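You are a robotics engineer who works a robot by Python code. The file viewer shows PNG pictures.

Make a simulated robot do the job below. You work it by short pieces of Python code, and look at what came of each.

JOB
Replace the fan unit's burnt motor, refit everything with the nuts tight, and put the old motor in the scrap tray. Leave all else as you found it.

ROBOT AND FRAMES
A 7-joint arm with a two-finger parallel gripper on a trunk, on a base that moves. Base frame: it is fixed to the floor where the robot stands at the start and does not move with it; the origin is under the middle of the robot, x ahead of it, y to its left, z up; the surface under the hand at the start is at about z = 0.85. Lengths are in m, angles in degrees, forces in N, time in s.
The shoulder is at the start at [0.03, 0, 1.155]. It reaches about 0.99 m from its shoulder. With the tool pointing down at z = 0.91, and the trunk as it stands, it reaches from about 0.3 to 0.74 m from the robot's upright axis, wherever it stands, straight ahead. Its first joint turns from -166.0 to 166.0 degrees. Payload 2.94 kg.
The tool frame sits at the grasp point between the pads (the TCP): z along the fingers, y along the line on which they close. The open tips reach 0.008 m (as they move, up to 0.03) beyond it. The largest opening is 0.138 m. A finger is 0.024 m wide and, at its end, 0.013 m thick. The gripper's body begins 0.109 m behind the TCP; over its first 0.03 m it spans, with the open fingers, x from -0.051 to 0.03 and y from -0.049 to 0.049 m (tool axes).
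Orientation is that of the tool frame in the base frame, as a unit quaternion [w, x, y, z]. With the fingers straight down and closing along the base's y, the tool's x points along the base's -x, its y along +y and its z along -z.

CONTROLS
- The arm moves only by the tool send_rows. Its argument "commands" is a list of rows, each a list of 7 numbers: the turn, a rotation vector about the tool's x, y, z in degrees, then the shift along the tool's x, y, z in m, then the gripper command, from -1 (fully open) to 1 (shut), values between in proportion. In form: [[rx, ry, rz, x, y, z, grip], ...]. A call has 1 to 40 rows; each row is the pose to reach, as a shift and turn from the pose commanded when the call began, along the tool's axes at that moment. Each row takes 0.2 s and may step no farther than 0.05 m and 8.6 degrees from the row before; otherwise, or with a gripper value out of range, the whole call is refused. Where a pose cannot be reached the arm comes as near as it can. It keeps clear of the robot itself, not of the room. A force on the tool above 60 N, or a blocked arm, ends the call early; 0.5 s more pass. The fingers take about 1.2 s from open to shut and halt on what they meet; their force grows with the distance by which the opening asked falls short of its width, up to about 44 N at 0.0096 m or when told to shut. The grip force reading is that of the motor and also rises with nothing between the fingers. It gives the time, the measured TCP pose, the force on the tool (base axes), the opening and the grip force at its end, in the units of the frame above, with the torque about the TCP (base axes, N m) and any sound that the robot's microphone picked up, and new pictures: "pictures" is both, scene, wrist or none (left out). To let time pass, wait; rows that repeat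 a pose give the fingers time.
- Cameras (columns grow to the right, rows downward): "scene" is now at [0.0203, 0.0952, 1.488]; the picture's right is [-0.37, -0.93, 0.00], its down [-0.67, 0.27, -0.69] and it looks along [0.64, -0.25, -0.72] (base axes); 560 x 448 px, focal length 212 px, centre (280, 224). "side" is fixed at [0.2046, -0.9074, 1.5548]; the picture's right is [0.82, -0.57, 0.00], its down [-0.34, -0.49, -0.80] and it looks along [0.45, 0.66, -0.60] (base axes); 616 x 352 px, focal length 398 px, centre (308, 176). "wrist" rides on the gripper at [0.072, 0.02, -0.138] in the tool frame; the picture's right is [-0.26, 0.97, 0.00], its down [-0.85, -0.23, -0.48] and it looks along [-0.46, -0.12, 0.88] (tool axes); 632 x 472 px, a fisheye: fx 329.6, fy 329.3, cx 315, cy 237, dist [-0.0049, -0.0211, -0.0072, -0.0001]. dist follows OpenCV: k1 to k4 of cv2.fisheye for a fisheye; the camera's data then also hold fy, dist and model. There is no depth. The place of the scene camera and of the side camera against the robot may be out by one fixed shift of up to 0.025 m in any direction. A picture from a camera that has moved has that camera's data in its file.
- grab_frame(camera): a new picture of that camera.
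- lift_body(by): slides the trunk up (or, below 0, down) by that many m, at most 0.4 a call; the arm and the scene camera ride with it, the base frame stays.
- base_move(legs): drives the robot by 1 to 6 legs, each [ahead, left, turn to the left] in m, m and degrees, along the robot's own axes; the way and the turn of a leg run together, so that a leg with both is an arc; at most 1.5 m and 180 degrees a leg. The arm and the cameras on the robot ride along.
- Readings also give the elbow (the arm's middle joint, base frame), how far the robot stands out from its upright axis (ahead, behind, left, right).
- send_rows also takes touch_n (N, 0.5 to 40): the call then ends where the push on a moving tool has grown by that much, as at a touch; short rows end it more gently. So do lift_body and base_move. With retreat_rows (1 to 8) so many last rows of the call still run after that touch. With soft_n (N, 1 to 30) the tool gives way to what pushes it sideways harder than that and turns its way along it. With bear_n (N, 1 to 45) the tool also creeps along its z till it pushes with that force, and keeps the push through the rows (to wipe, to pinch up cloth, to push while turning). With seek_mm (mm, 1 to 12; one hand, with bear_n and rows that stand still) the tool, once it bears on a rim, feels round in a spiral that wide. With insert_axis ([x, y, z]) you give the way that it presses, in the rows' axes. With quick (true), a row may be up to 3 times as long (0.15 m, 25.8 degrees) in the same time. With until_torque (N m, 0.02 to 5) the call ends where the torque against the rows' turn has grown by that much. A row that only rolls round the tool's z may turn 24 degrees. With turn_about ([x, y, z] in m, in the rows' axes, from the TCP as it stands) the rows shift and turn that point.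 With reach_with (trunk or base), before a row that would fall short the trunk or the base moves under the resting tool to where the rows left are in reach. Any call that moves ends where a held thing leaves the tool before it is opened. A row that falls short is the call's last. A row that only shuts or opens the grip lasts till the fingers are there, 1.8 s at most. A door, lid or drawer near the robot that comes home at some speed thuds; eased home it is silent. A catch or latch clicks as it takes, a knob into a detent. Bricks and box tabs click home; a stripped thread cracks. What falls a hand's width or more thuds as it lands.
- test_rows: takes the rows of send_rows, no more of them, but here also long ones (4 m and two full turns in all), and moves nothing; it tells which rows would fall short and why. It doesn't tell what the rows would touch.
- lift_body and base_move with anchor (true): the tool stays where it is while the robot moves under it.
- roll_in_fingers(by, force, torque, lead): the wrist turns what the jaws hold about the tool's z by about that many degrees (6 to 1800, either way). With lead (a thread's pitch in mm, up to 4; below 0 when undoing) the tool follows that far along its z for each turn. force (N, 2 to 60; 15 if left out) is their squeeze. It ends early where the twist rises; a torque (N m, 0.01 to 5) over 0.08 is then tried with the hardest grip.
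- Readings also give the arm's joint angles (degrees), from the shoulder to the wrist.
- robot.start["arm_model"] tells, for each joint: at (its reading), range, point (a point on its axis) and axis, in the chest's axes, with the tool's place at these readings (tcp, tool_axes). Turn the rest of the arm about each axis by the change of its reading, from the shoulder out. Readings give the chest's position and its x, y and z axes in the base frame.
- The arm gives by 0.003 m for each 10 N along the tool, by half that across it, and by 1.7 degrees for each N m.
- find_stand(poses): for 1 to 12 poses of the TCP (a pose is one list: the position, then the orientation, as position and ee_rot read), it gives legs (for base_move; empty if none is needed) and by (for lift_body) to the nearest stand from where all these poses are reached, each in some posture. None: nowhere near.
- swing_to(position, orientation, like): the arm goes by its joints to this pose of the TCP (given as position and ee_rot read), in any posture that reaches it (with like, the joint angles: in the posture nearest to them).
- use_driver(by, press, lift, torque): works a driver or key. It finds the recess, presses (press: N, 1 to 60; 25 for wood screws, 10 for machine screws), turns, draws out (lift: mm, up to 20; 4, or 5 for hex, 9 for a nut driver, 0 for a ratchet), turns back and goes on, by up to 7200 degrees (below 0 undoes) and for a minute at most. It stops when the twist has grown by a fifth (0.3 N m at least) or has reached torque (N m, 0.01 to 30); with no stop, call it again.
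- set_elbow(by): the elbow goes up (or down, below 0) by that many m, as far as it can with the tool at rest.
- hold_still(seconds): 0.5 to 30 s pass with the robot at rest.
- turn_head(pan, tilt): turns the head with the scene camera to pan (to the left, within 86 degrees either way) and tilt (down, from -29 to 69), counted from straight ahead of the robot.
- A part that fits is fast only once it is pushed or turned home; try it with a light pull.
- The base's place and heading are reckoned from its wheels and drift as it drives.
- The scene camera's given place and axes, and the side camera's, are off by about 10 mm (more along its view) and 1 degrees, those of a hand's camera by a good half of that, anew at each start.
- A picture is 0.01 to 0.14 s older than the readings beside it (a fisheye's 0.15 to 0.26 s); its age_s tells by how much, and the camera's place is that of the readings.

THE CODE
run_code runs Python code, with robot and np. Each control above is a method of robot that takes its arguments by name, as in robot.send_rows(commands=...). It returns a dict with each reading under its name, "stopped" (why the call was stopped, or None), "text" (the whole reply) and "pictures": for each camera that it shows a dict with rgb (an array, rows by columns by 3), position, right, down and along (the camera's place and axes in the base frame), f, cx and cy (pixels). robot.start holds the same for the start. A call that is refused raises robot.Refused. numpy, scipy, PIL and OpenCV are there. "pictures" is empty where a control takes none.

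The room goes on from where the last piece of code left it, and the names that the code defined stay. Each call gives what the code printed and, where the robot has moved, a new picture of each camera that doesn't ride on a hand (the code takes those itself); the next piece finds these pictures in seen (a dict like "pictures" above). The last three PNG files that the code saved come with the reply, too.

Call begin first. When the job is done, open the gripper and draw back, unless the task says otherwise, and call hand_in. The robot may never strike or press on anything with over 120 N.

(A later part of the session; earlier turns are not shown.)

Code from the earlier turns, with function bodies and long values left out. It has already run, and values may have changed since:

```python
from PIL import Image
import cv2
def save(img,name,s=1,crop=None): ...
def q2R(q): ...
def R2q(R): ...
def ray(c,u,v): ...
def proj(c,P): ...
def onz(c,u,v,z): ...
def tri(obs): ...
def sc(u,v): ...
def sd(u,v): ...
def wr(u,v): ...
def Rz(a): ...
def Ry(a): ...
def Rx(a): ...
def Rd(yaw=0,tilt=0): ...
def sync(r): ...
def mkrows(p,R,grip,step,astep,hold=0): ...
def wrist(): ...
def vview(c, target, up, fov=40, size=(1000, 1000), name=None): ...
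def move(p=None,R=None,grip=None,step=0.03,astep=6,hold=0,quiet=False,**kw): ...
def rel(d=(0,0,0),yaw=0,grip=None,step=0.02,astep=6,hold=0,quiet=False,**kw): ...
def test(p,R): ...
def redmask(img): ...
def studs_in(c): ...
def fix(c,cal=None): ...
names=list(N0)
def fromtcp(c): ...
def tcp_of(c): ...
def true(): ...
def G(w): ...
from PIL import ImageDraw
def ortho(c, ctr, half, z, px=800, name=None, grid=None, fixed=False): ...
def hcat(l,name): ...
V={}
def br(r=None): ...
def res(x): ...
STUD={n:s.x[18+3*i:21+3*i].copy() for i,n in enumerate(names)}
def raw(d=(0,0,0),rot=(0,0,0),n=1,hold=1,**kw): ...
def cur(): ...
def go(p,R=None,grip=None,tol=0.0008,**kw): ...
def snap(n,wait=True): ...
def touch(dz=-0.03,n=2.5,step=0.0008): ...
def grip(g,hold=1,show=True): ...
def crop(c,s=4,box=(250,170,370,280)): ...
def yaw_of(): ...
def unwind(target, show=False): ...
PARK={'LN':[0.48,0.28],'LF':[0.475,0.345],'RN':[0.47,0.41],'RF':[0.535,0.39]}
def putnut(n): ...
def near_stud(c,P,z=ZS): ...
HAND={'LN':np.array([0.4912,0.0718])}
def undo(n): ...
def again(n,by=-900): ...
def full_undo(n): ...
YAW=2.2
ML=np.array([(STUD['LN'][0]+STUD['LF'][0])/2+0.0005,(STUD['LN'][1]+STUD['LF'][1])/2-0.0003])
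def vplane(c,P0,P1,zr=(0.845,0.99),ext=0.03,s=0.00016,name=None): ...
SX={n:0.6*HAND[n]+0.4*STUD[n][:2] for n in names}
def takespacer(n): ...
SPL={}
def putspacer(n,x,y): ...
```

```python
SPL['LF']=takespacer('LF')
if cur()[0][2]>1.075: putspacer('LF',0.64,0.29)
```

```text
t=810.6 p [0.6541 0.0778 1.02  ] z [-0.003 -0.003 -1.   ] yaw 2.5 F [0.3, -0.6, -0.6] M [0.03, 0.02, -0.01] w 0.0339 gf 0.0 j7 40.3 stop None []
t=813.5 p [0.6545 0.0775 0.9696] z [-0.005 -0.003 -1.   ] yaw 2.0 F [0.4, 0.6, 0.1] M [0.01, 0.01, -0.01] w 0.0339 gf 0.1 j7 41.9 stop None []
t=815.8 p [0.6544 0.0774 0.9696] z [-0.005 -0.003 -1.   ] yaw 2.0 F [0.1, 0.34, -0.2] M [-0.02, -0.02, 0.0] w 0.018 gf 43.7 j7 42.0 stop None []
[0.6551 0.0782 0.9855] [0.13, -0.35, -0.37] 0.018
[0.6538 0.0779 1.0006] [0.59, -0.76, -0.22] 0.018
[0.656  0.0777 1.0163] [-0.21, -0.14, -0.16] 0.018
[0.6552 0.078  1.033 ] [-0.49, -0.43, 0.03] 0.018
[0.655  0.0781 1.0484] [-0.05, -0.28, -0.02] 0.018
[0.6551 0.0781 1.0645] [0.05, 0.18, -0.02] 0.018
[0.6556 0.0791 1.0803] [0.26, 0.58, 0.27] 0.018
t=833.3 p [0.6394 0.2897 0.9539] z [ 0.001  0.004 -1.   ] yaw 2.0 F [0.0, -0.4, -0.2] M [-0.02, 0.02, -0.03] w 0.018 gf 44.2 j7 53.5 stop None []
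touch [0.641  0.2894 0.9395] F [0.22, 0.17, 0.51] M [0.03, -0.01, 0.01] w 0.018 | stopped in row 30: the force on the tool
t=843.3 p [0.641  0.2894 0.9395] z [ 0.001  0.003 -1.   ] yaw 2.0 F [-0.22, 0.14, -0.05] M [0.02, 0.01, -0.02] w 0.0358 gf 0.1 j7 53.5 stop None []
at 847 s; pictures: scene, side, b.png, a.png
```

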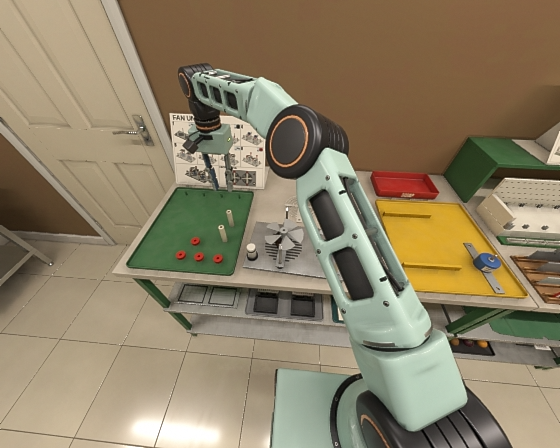

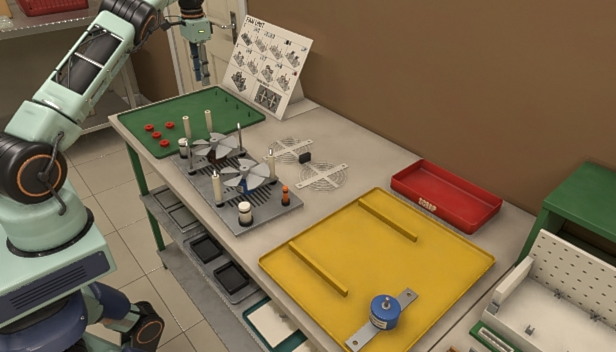

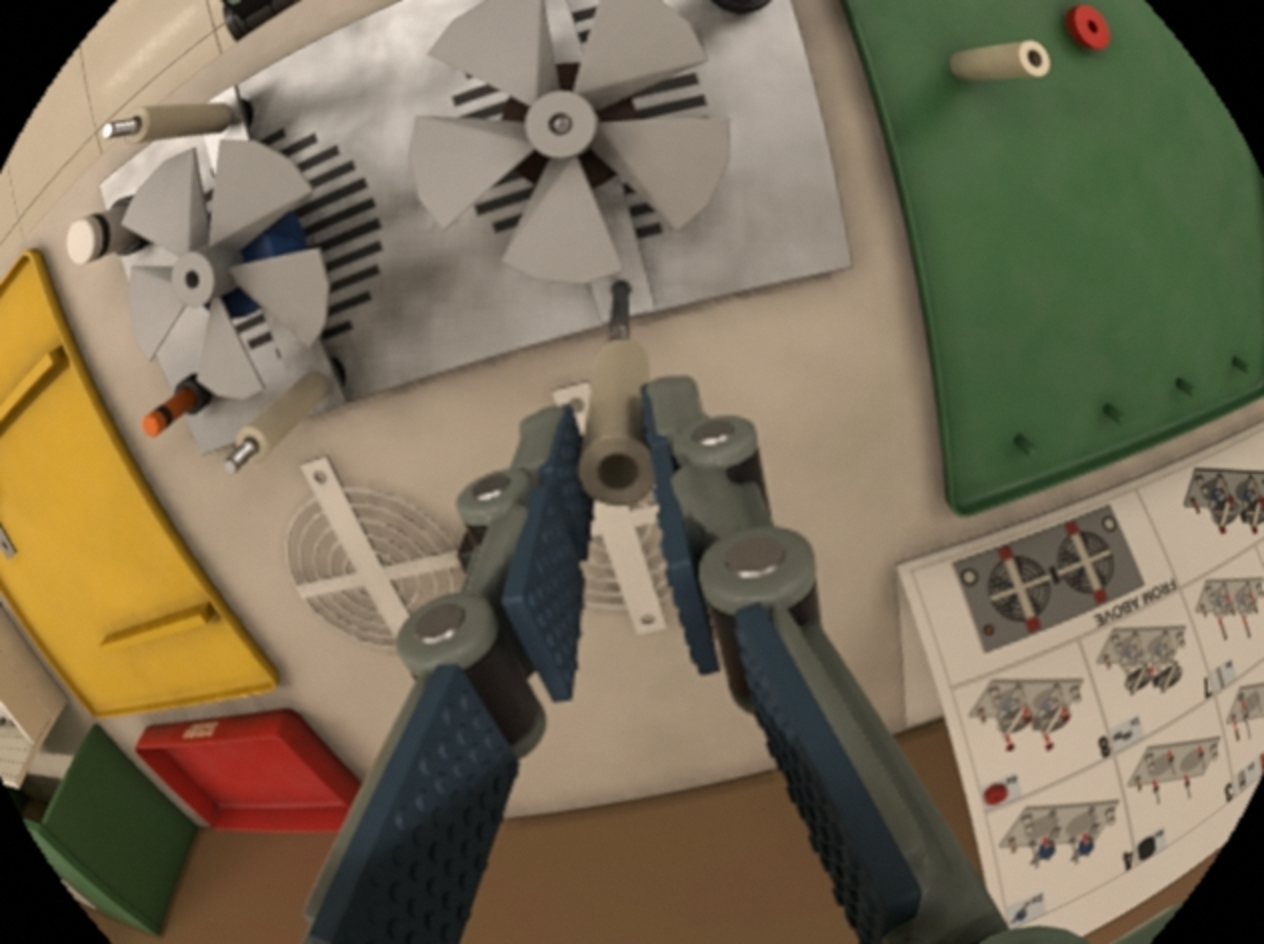

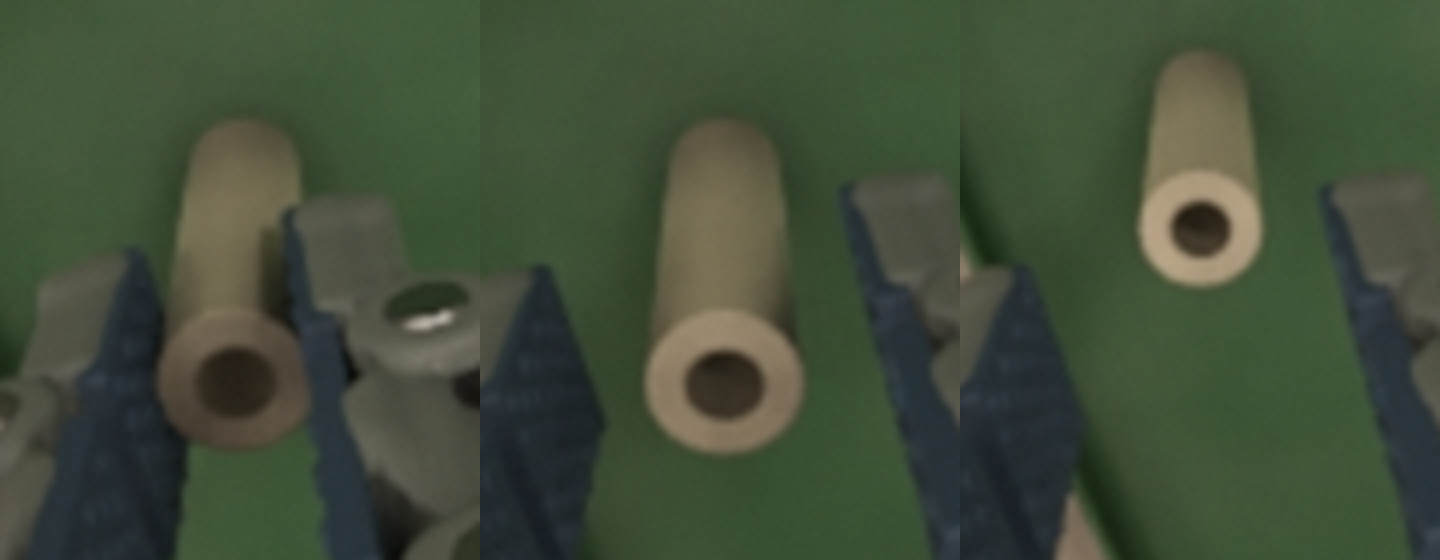

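```python
HUB=np.array([0.5728,0.0749])
move([HUB[0],HUB[1],1.06],Rd(YAW),grip=G(0.04),quiet=True)
go([HUB[0],HUB[1],1.0],Rd(YAW))
go([HUB[0],HUB[1],0.975],Rd(YAW),step=0.006)
r=rel([0,0,-0.006],step=0.0008,touch_n=2); 
grip(G(0.029),show=False); grip(1)
c0=snap('imp_seat'); IL=[cur()[0]]
for i in range(8):
    r=raw((0,0,-0.005),n=2,hold=3); p=cur()[0]; IL.append(p); print(p,r['mean force'],r['gripper_width'],r['stopped'])
    if np.linalg.norm(r['mean force'])>8: print('force!'); break
c1=snap('imp_up'); save(c0,'a.png',2); save(c1,'b.png',2)
```

```text
t=851.6 p [0.5734 0.0741 1.0007] z [-0.002 -0.002 -1.   ] yaw 2.0 F [-0.2, -0.6, 0.2] M [-0.01, -0.02, 0.01] w 0.0397 gf 0.1 j7 44.7 stop None []
t=854.4 p [0.5719 0.0738 0.9763] z [ 0.005  0.01  -1.   ] yaw 2.1 F [-0.2, -1.1, 0.2] M [0.01, 0.04, 0.0] w 0.04 gf 0.3 j7 45.9 stop None []
t=856.4 p [0.571  0.076  0.9692] z [ 0.004  0.009 -1.   ] yaw 2.1 F [-0.4, 0.3, 0.0] M [-0.01, 0.01, -0.03] w 0.04 gf 0.1 j7 46.4 stop None []
t=858.8 p [0.571  0.0758 0.9691] z [ 0.004  0.008 -1.   ] yaw 2.1 F [-0.28, -0.07, 0.23] M [-0.04, 0.06, 0.0] w 0.0258 gf 44.0 j7 46.4 stop None []
[0.571  0.0745 0.9734] [-1.37, -0.64, -0.73] 0.0258 None
[0.5714 0.0761 0.9788] [-0.68, -0.25, -0.61] 0.0258 None
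[0.5717 0.0747 0.9833] [0.27, -0.1, -0.25] 0.0258 None
[0.5721 0.0741 0.9905] [-0.23, 0.04, -0.58] 0.0258 None
[0.572  0.0749 0.9946] [0.02, -0.39, -0.11] 0.0258 None
[0.5722 0.0739 1.0013] [-0.16, -0.11, -0.13] 0.0258 None
[0.5721 0.0735 1.0055] [-0.23, -0.1, -0.03] 0.0258 None
[0.5714 0.074  1.0092] [0.04, 0.09, -0.57] 0.0258 None
at 869 s; pictures: scene, side, a.png, b.png
```

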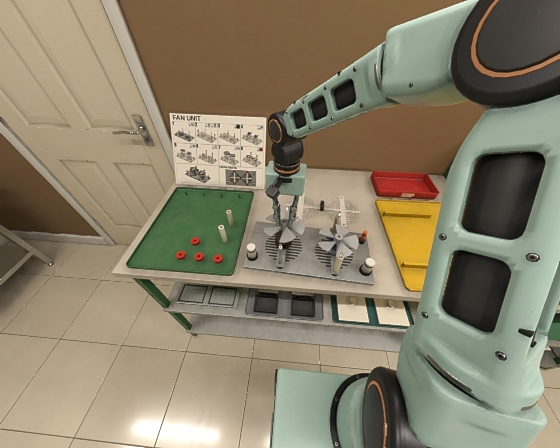

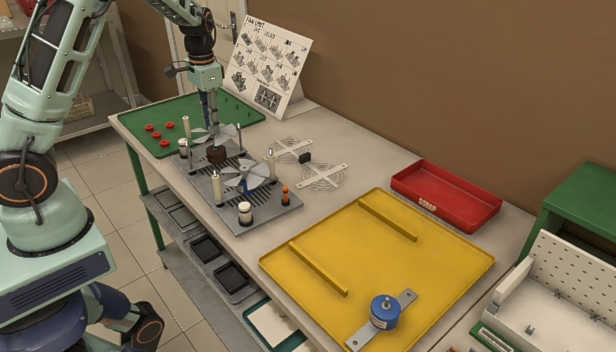

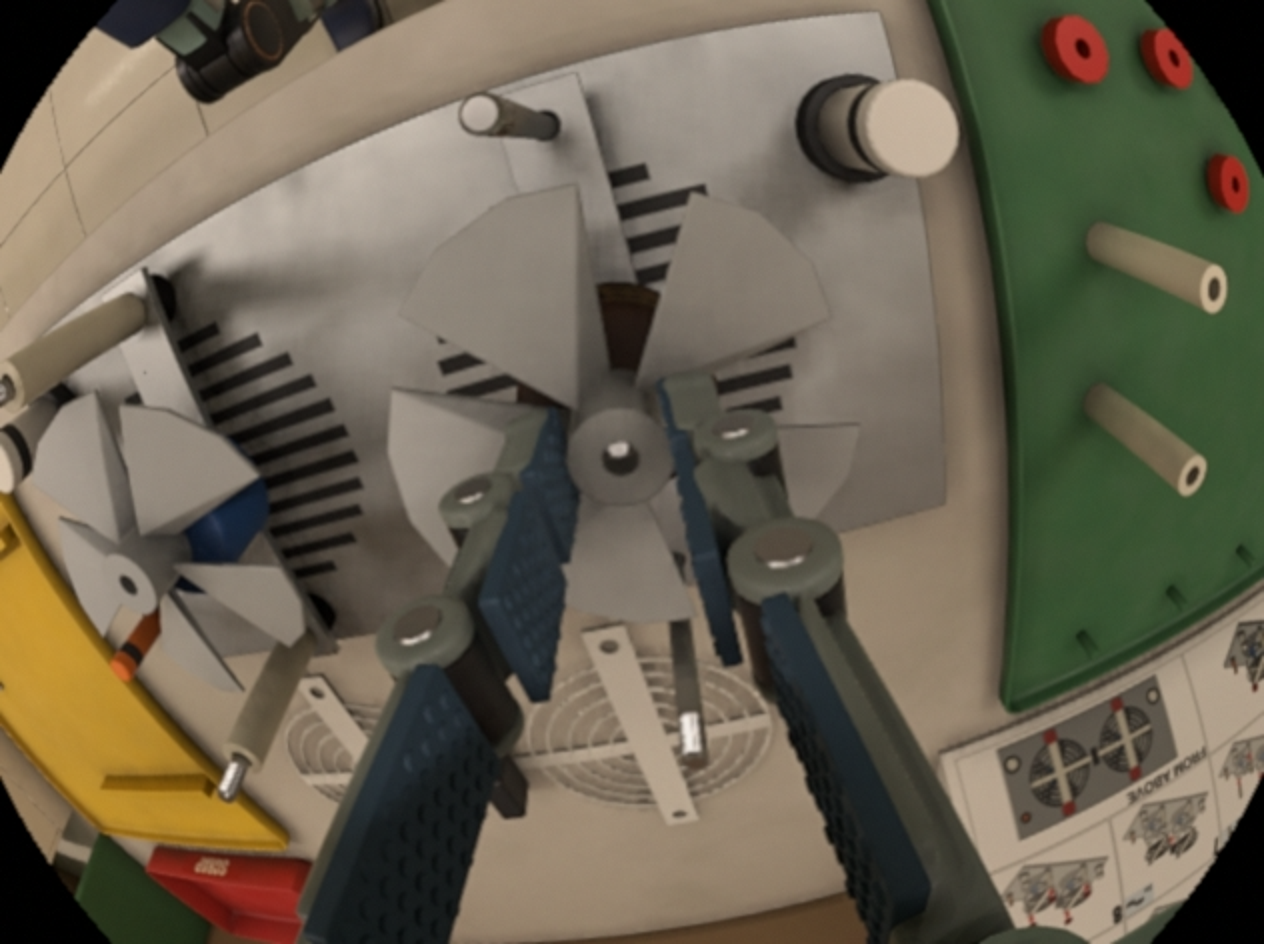

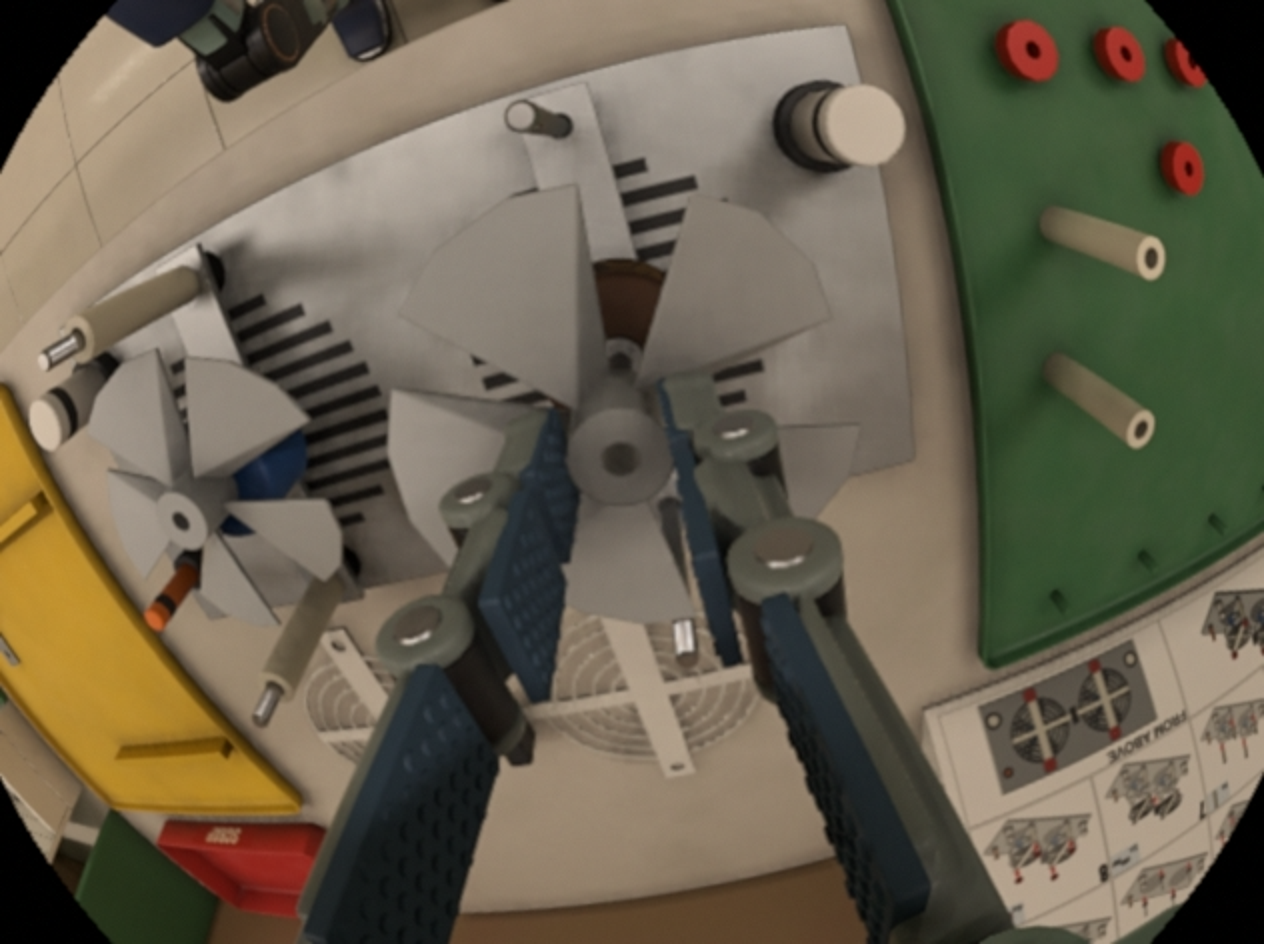

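```python
raw((0,0,-0.07),n=6)
move([0.62,-0.15,1.08],Rd(YAW),quiet=True,step=0.02)
go([0.70,-0.385,1.05],Rd(YAW),step=0.02)
c=snap('y1'); save(c,'a.png',2)
ortho(c,(0.72,-0.47),0.27,0.854,1080,'b.png',0.05);
```

```text
t=877.2 p [ 0.7002 -0.3848  1.0494] z [-0.     0.002 -1.   ] yaw 1.9 F [-0.1, -0.2, -0.6] M [-0.02, -0.01, -0.01] w 0.0258 gf 43.5 j7 -11.6 stop None []
at 878 s; pictures: scene, side, a.png, b.png
```

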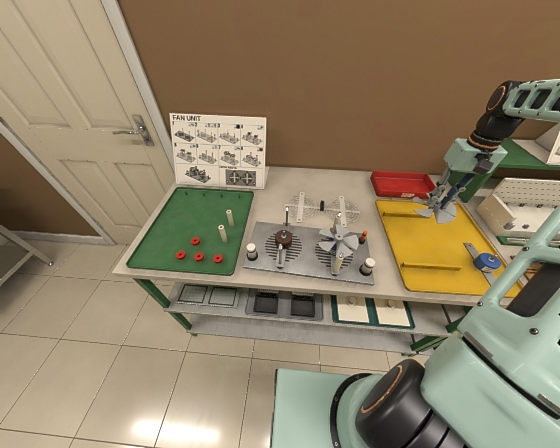

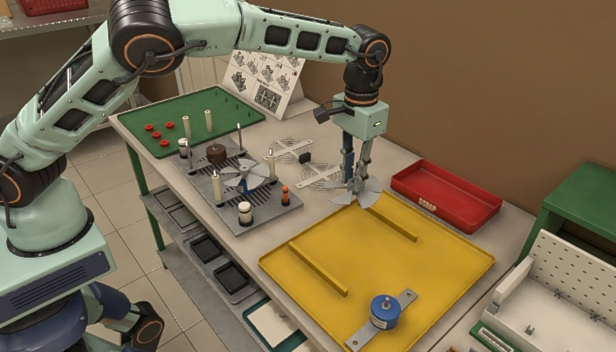

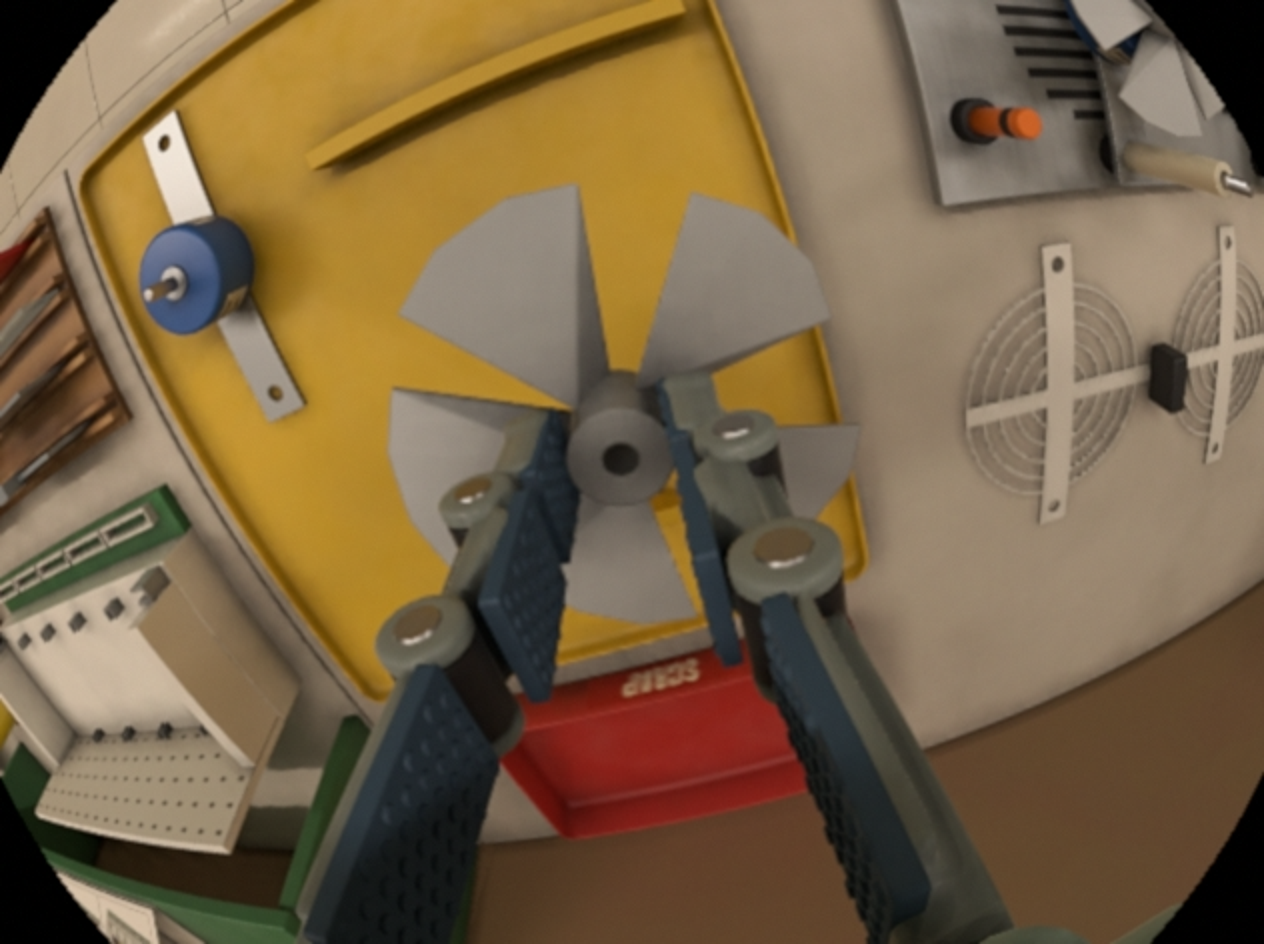

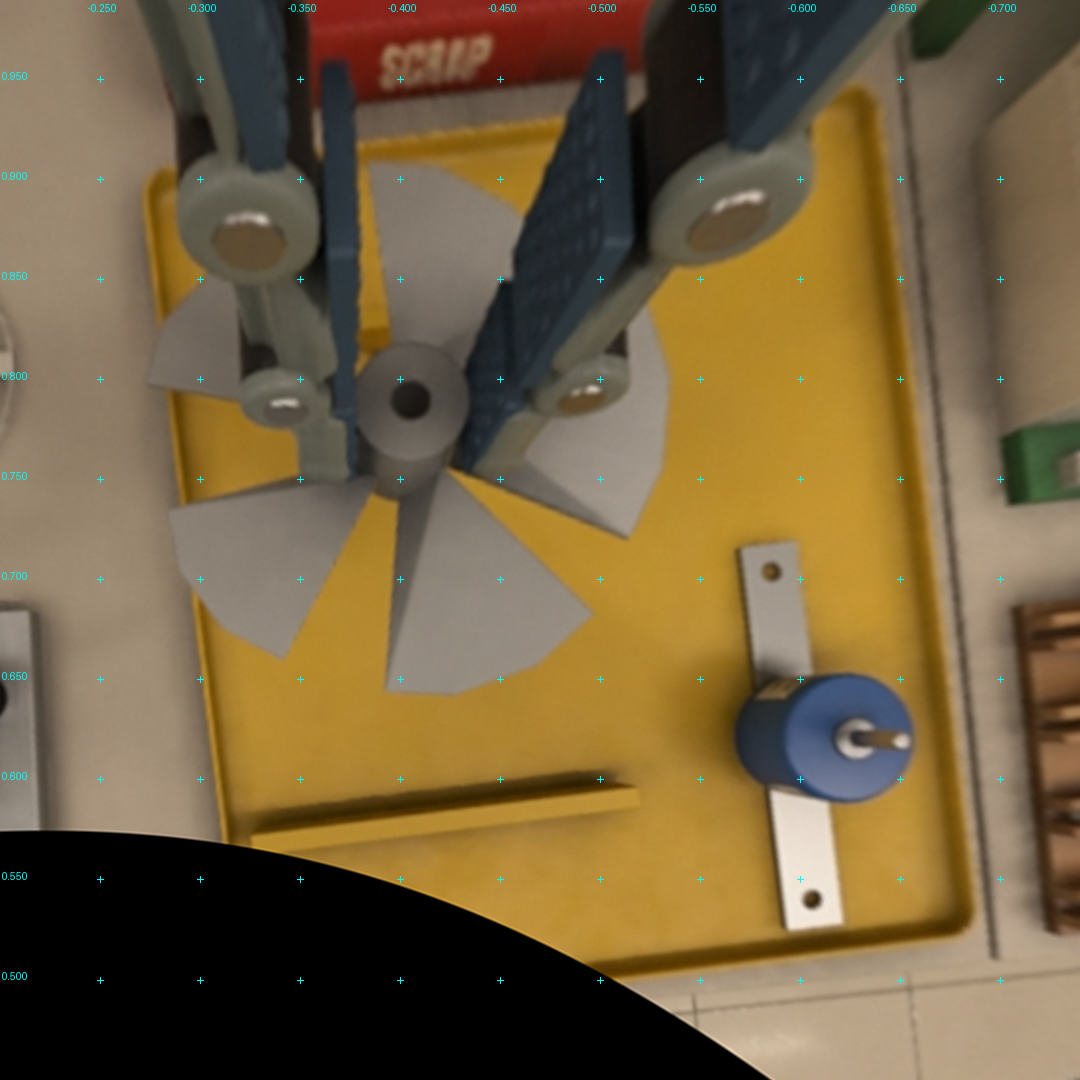

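```python
go([0.70,-0.374,0.915],Rd(YAW),step=0.015)
p=touch(-0.025,1.5,0.0007); PARK['imp']=cur()
c0=snap('imp_park0')
grip(G(0.03),show=False); grip(G(0.042)); c1=snap('imp_park')
raw((0,0,-0.05),n=6)
hcat([crop(c,3,(180,80,440,330)) for c in (c0,c1)],'a.png')
rel([0,0,0.11],quiet=True)
move([0.62,-0.15,1.07],Rd(YAW),quiet=True)
go([HUB[0],HUB[1],1.03],Rd(YAW),grip=G(0.075)); c=snap('m1'); save(c,'b.png',2)
```

```text
t=880.6 p [ 0.6999 -0.3742  0.9155] z [-0.002  0.002 -1.   ] yaw 2.4 F [0.6, 0.1, 0.1] M [0.01, 0.0, -0.03] w 0.0258 gf 44.0 j7 -7.9 stop None []
touch [ 0.6978 -0.3747  0.9003] F [-0.18, 0.03, 0.11] M [-0.01, 0.01, -0.01] w 0.0258 | stopped in row 22: the force on the tool
t=888.9 p [ 0.6978 -0.3746  0.9003] z [-0.002  0.002 -1.   ] yaw 2.5 F [-0.28, -0.03, -0.16] M [-0.03, 0.0, 0.02] w 0.0419 gf 0.0 j7 -7.7 stop None []
t=897.8 p [0.5719 0.0743 1.0292] z [-0.001 -0.001 -1.   ] yaw 2.0 F [0.2, 0.6, -0.3] M [-0.02, 0.0, -0.01] w 0.0749 gf 0.2 j7 42.2 stop None []
at 898 s; pictures: scene, side, a.png, b.png
```

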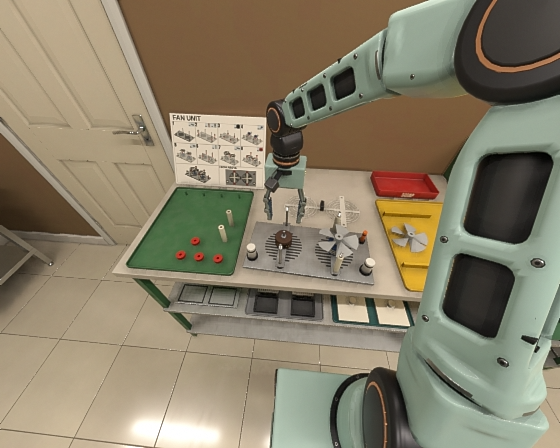

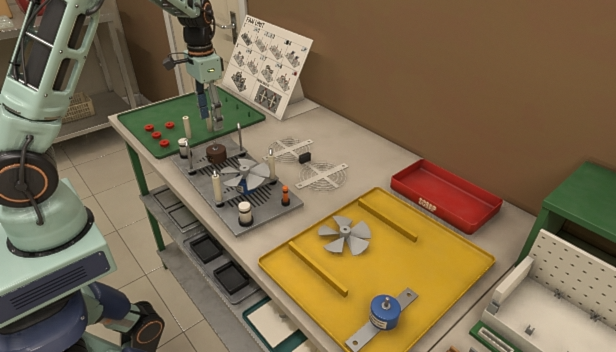

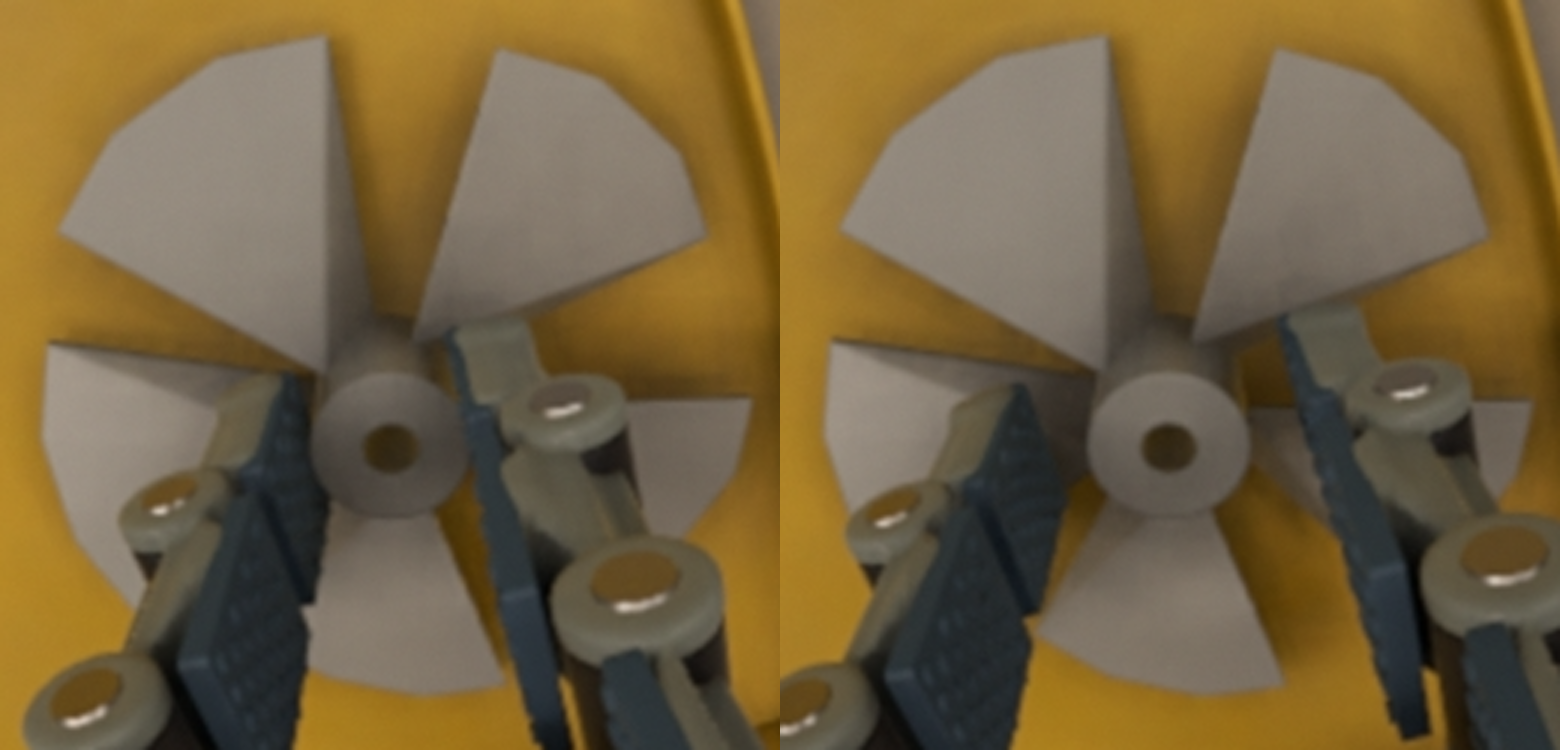

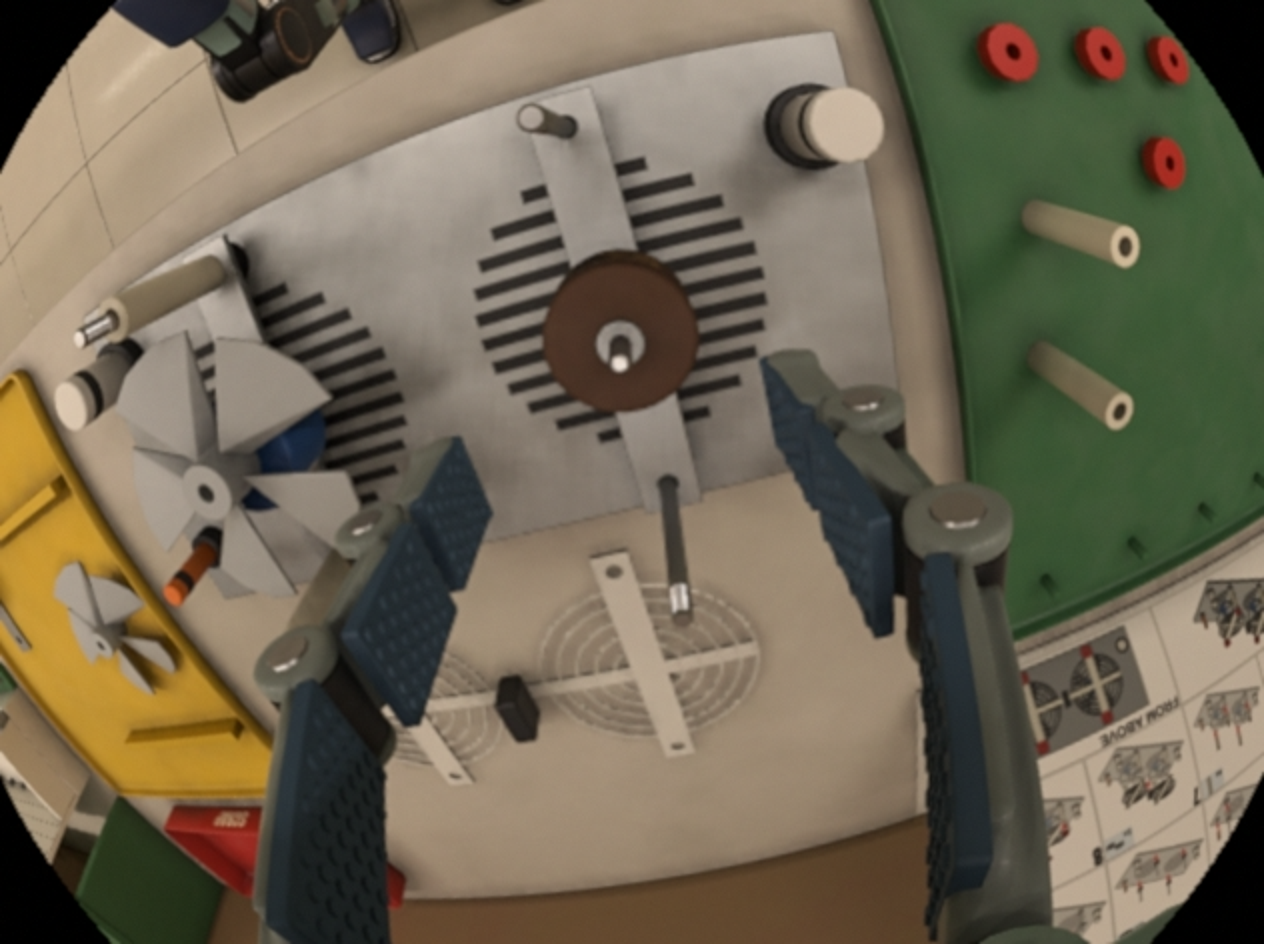

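```python
go([HUB[0],HUB[1],0.95],Rd(YAW),grip=G(0.072),step=0.012)
go([HUB[0],HUB[1],0.916],Rd(YAW),step=0.006)
grip(G(0.059),show=False); grip(1)
c0=snap('mot_seat'); MLs=[cur()]
for i in range(10):
    r=raw((0,0,-0.012),n=4,hold=3); p,R=cur(); MLs.append((p,R)); print(p,R[:2,2],'%.1f'%yaw_of(),r['mean force'],r['moment'],r['gripper_width'],r['stopped'])
    if np.linalg.norm(r['mean force'])>12: print('force!'); break
c1=snap('mot_up'); save(c0,'a.png',2); save(c1,'b.png',2)
```

```text
t=901.4 p [0.5726 0.0755 0.9504] z [-0.004 -0.002 -1.   ] yaw 2.0 F [0.1, 0.6, -0.1] M [0.01, 0.03, 0.03] w 0.0719 gf 0.1 j7 46.4 stop None []
t=903.9 p [0.573  0.074  0.9155] z [-0.007 -0.002 -1.   ] yaw 1.9 F [0.8, -0.5, 0.3] M [0.01, -0.02, 0.0] w 0.0721 gf 0.4 j7 48.6 stop None []
t=906.3 p [0.5728 0.0748 0.9175] z [-0.007 -0.    -1.   ] yaw 1.9 F [-0.1, 0.89, 0.5] M [-0.03, 0.01, -0.02] w 0.0575 gf 43.5 j7 48.5 stop None []
[0.5738 0.0744 0.9276] [-0.0069 -0.0008] 1.9 [-0.09, -0.03, -4.21] [0.02, -0.01, -0.02] 0.0575 None
[0.5736 0.0736 0.9407] [-0.0071 -0.0011] 1.9 [0.01, -0.05, -4.69] [-0.01, 0.0, -0.02] 0.0575 None
[0.5737 0.0735 0.9514] [-0.0068 -0.0015] 1.9 [0.02, 1.31, -4.82] [0.01, 0.02, 0.03] 0.0575 None
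[0.5735 0.0735 0.9632] [-0.0066 -0.0006] 1.9 [-0.28, 0.03, -4.19] [-0.02, -0.01, -0.02] 0.0575 None
[0.5735 0.0738 0.9754] [-0.0065 -0.0004] 2.0 [-0.31, 0.46, -4.43] [0.02, 0.03, 0.01] 0.0575 None
[0.5737 0.0739 0.9882] [-0.009 -0.001] 1.8 [-0.53, 0.06, -4.58] [-0.03, -0.03, -0.01] 0.0575 None
[0.5744 0.0748 1.0001] [-0.0095 -0.0012] 1.8 [-0.78, -0.02, -4.03] [0.0, -0.02, 0.02] 0.0575 None
[0.574  0.0745 1.0116] [-0.0092 -0.0006] 1.9 [-1.23, -0.25, -4.23] [-0.02, 0.03, 0.0] 0.0575 None
[0.5741 0.0736 1.024 ] [-0.0077 -0.0012] 1.8 [-0.01, -0.21, -4.49] [0.0, -0.01, 0.0] 0.0575 None
[0.5737 0.0737 1.0359] [-0.007 -0.001] 1.9 [0.19, -0.09, -4.35] [0.0, 0.0, -0.01] 0.0575 None
at 922 s; pictures: scene, side, a.png, b.png
```

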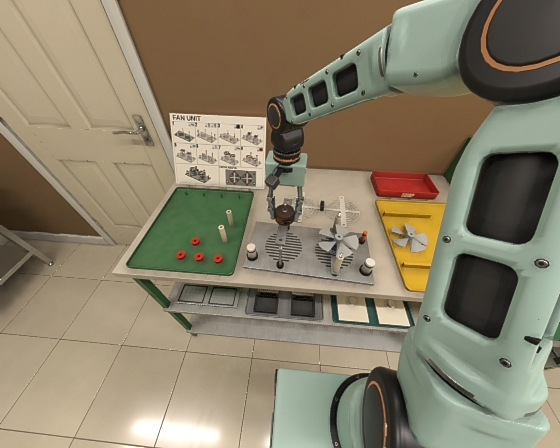

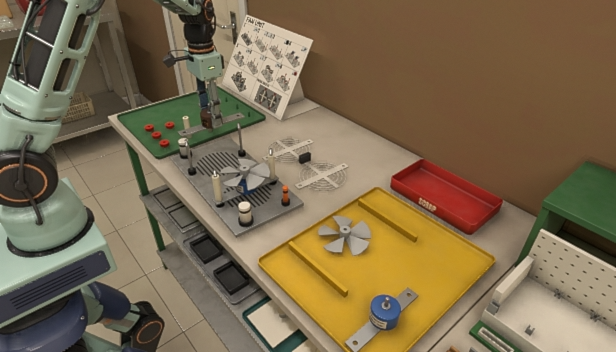

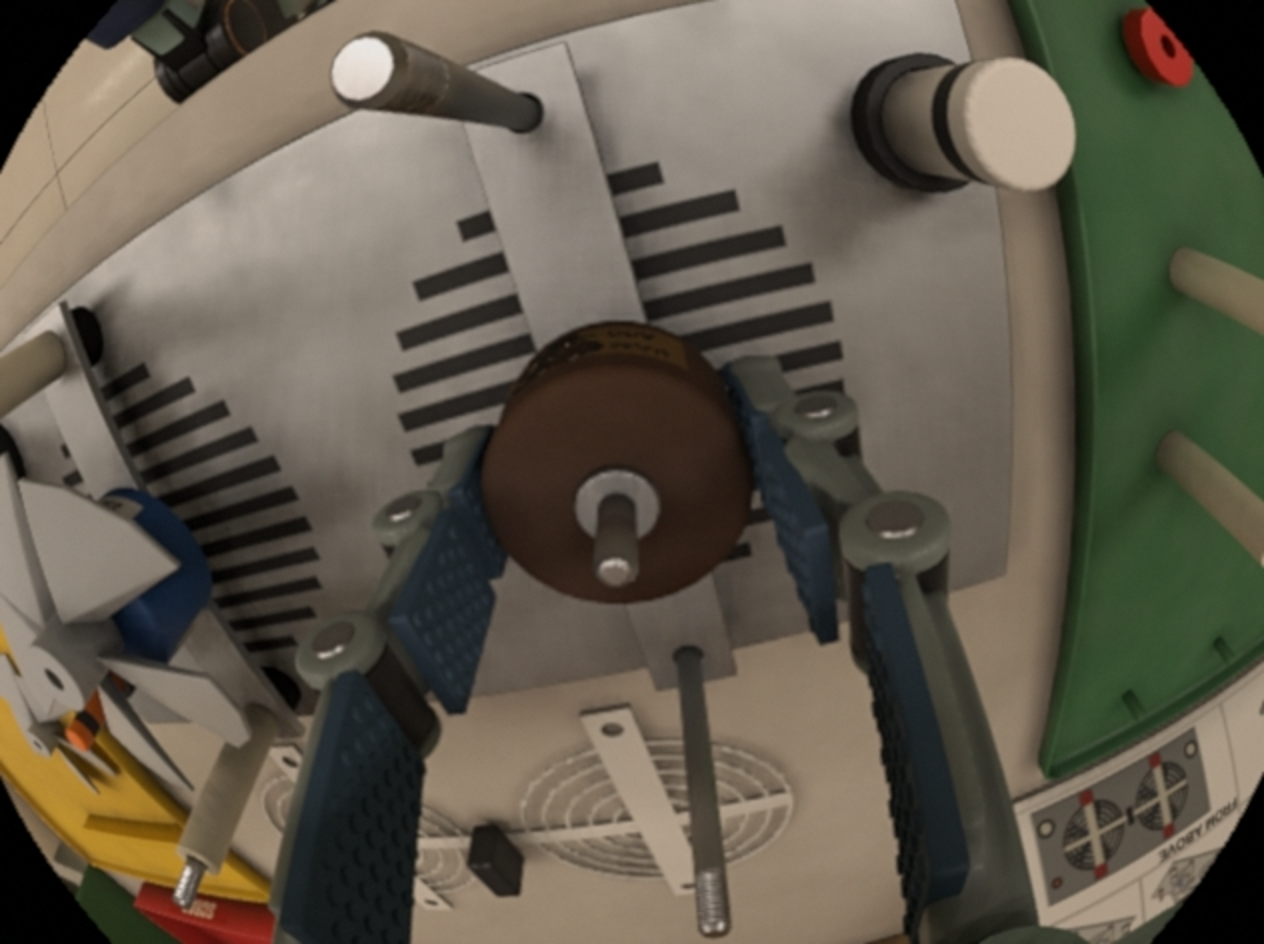

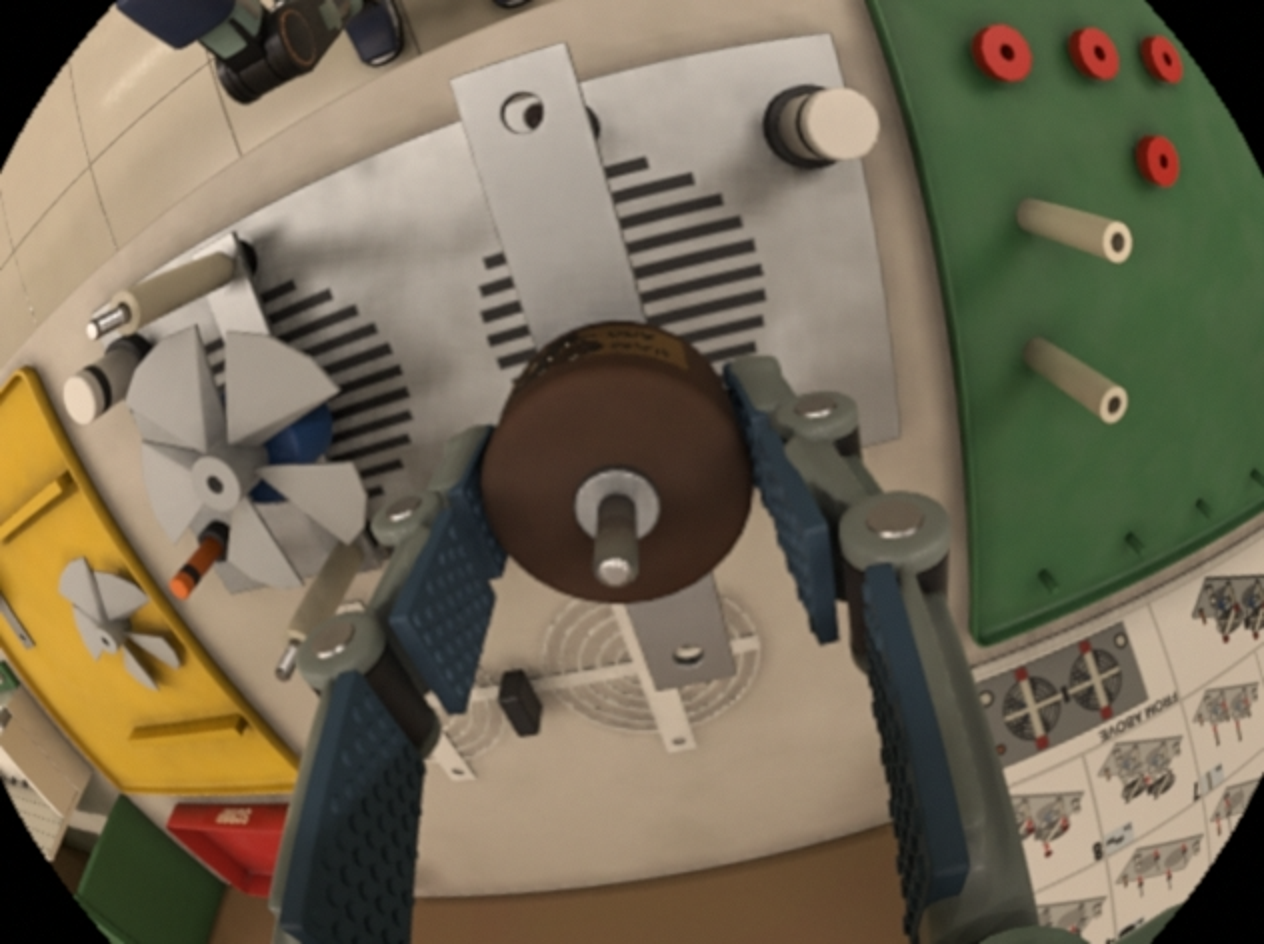

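```python
raw((0,0,-0.04),n=4)
move([0.62,-0.2,1.08],Rd(YAW),quiet=True,step=0.02)
test([0.71,-0.50,0.89],Rd(5.5))
go([0.71,-0.50,1.06],Rd(5.5),step=0.02)
go([0.71,-0.50,0.93],Rd(5.5),step=0.015)
c=snap('om1'); save(c,'a.png',2); ortho(c,(0.70,-0.48),0.17,0.854,900,'b.png',0.05);
```

```text
every row is in reach
t=931.8 p [ 0.7084 -0.5009  1.0593] z [-0.004 -0.002 -1.   ] yaw 5.6 F [-0.3, -0.7, -5.1] M [0.01, 0.01, -0.03] w 0.0575 gf 43.4 j7 -29.5 stop None []
t=935.2 p [ 0.7107 -0.5003  0.9309] z [ 0.001 -0.002 -1.   ] yaw 5.3 F [-1.1, 1.0, -4.6] M [-0.02, -0.01, -0.01] w 0.0575 gf 44.0 j7 -26.1 stop None []
at 936 s; pictures: scene, side, a.png, b.png
```

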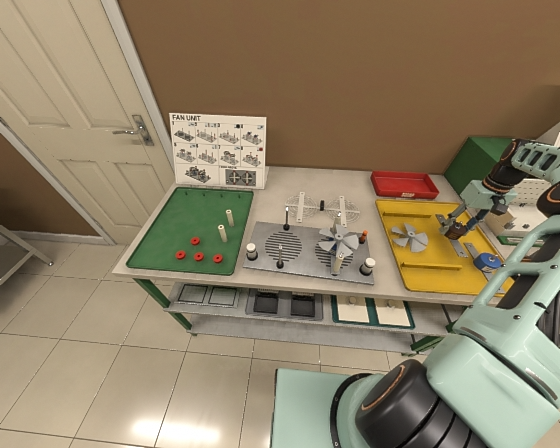

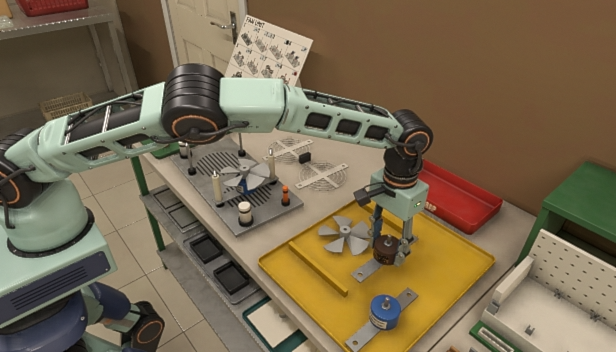

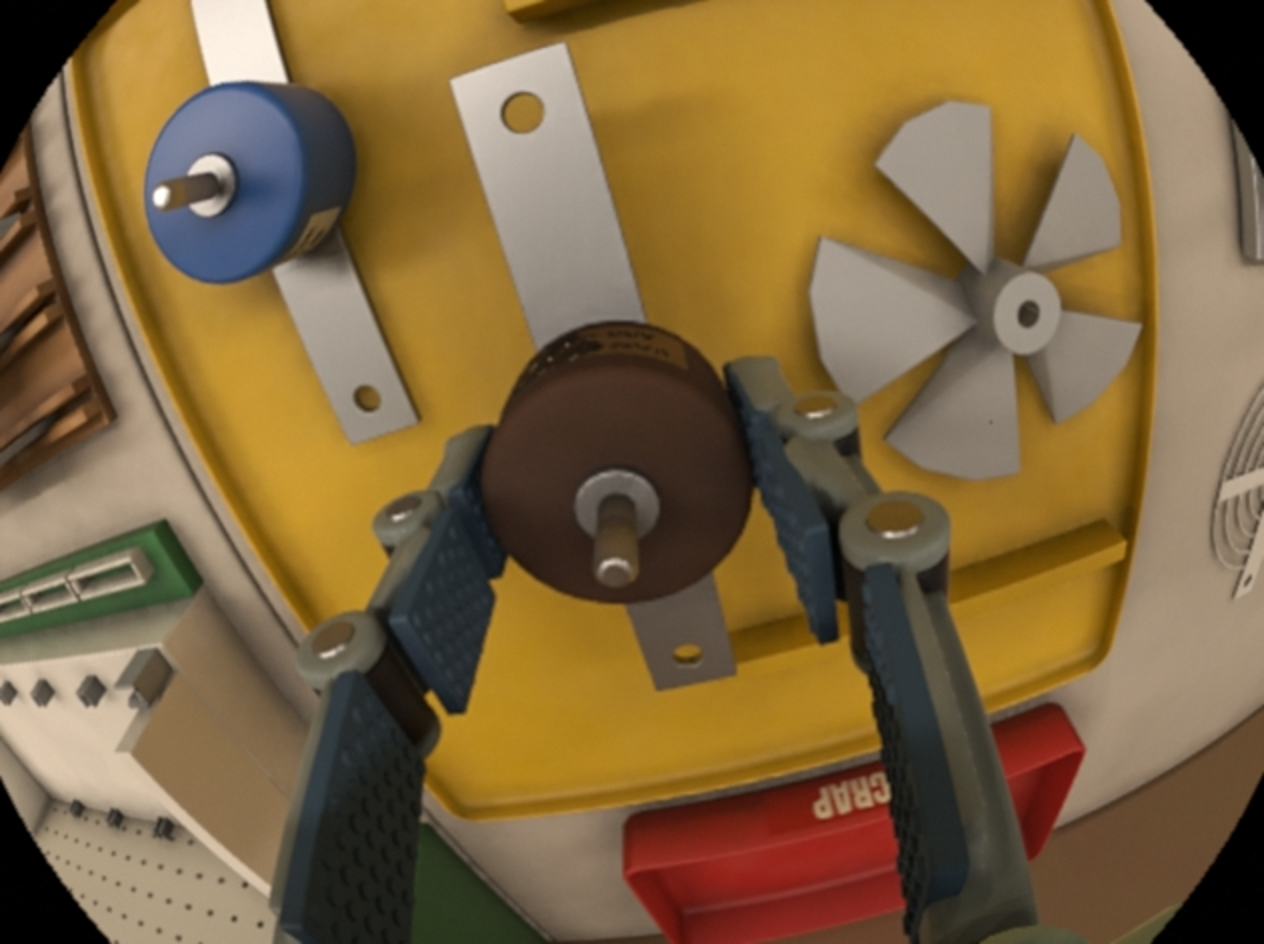

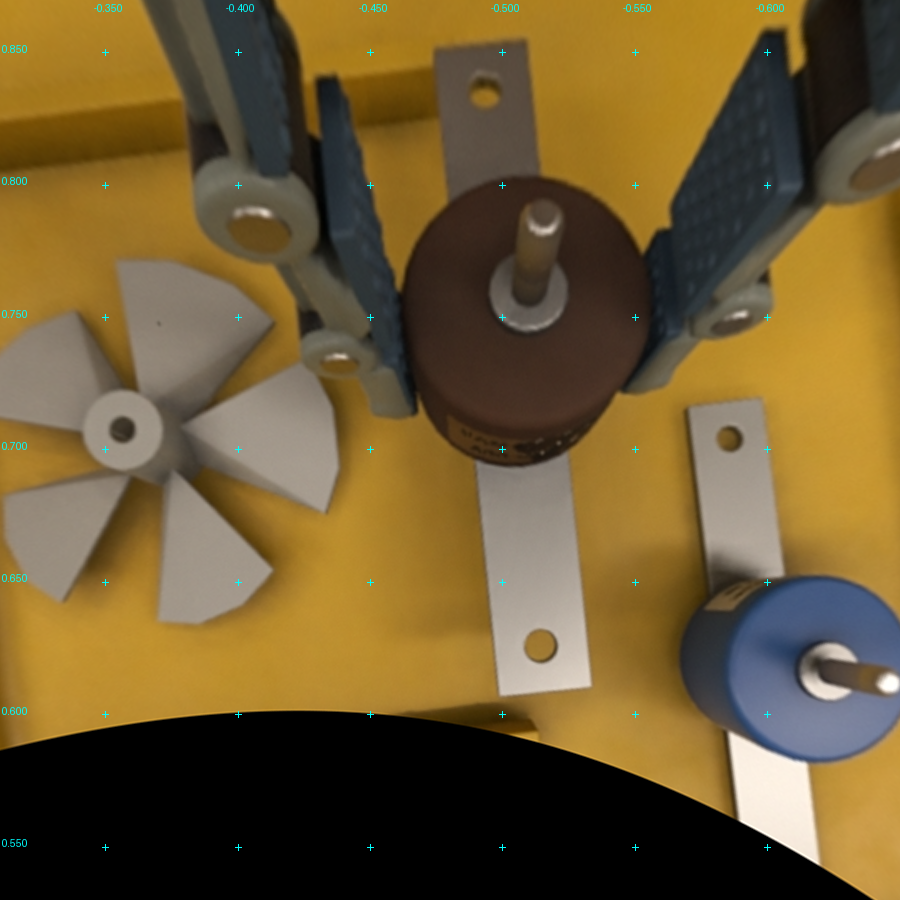

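```python
go([0.712,-0.502,0.903],Rd(5.5),step=0.008)
p=touch(-0.02,4,0.0007); PARK['old']=cur()
grip(G(0.061),show=False); grip(G(0.072)); snap('old_park')
raw((0,0,-0.10),n=8)
NM=np.array([0.622,-0.596])
test([NM[0],NM[1],0.894],Rd(7))
go([NM[0],NM[1],0.995],Rd(7),grip=G(0.074)); c=snap('nm1'); save(c,'a.png',2)
hcat([ortho(c,P,0.02,0.857,500,None,0.01) for P in ((0.7035,-0.5855),(0.540,-0.606))],'b.png')
```

```text
t=938.3 p [ 0.7117 -0.5026  0.9028] z [ 0. -0. -1.] yaw 5.3 F [0.5, 0.8, -4.0] M [0.05, 0.03, -0.06] w 0.0575 gf 43.3 j7 -26.3 stop None []
touch [ 0.7131 -0.5029  0.8907] F [-0.41, -0.18, -2.17] M [-0.06, 0.08, -0.04] w 0.0575 | stopped in row 20: the force on the tool
t=945.8 p [ 0.7131 -0.5028  0.8906] z [-0.001 -0.002 -1.   ] yaw 5.3 F [0.19, -0.21, 0.06] M [0.0, 0.0, 0.01] w 0.0716 gf 0.3 j7 -26.3 stop None []
every row is in reach
t=951.3 p [ 0.6223 -0.5951  0.9953] z [-0.001  0.002 -1.   ] yaw 7.0 F [0.3, -0.2, 0.5] M [0.0, -0.01, 0.0] w 0.0734 gf 0.1 j7 -39.9 stop None []
at 952 s; pictures: scene, side, a.png, b.png
```

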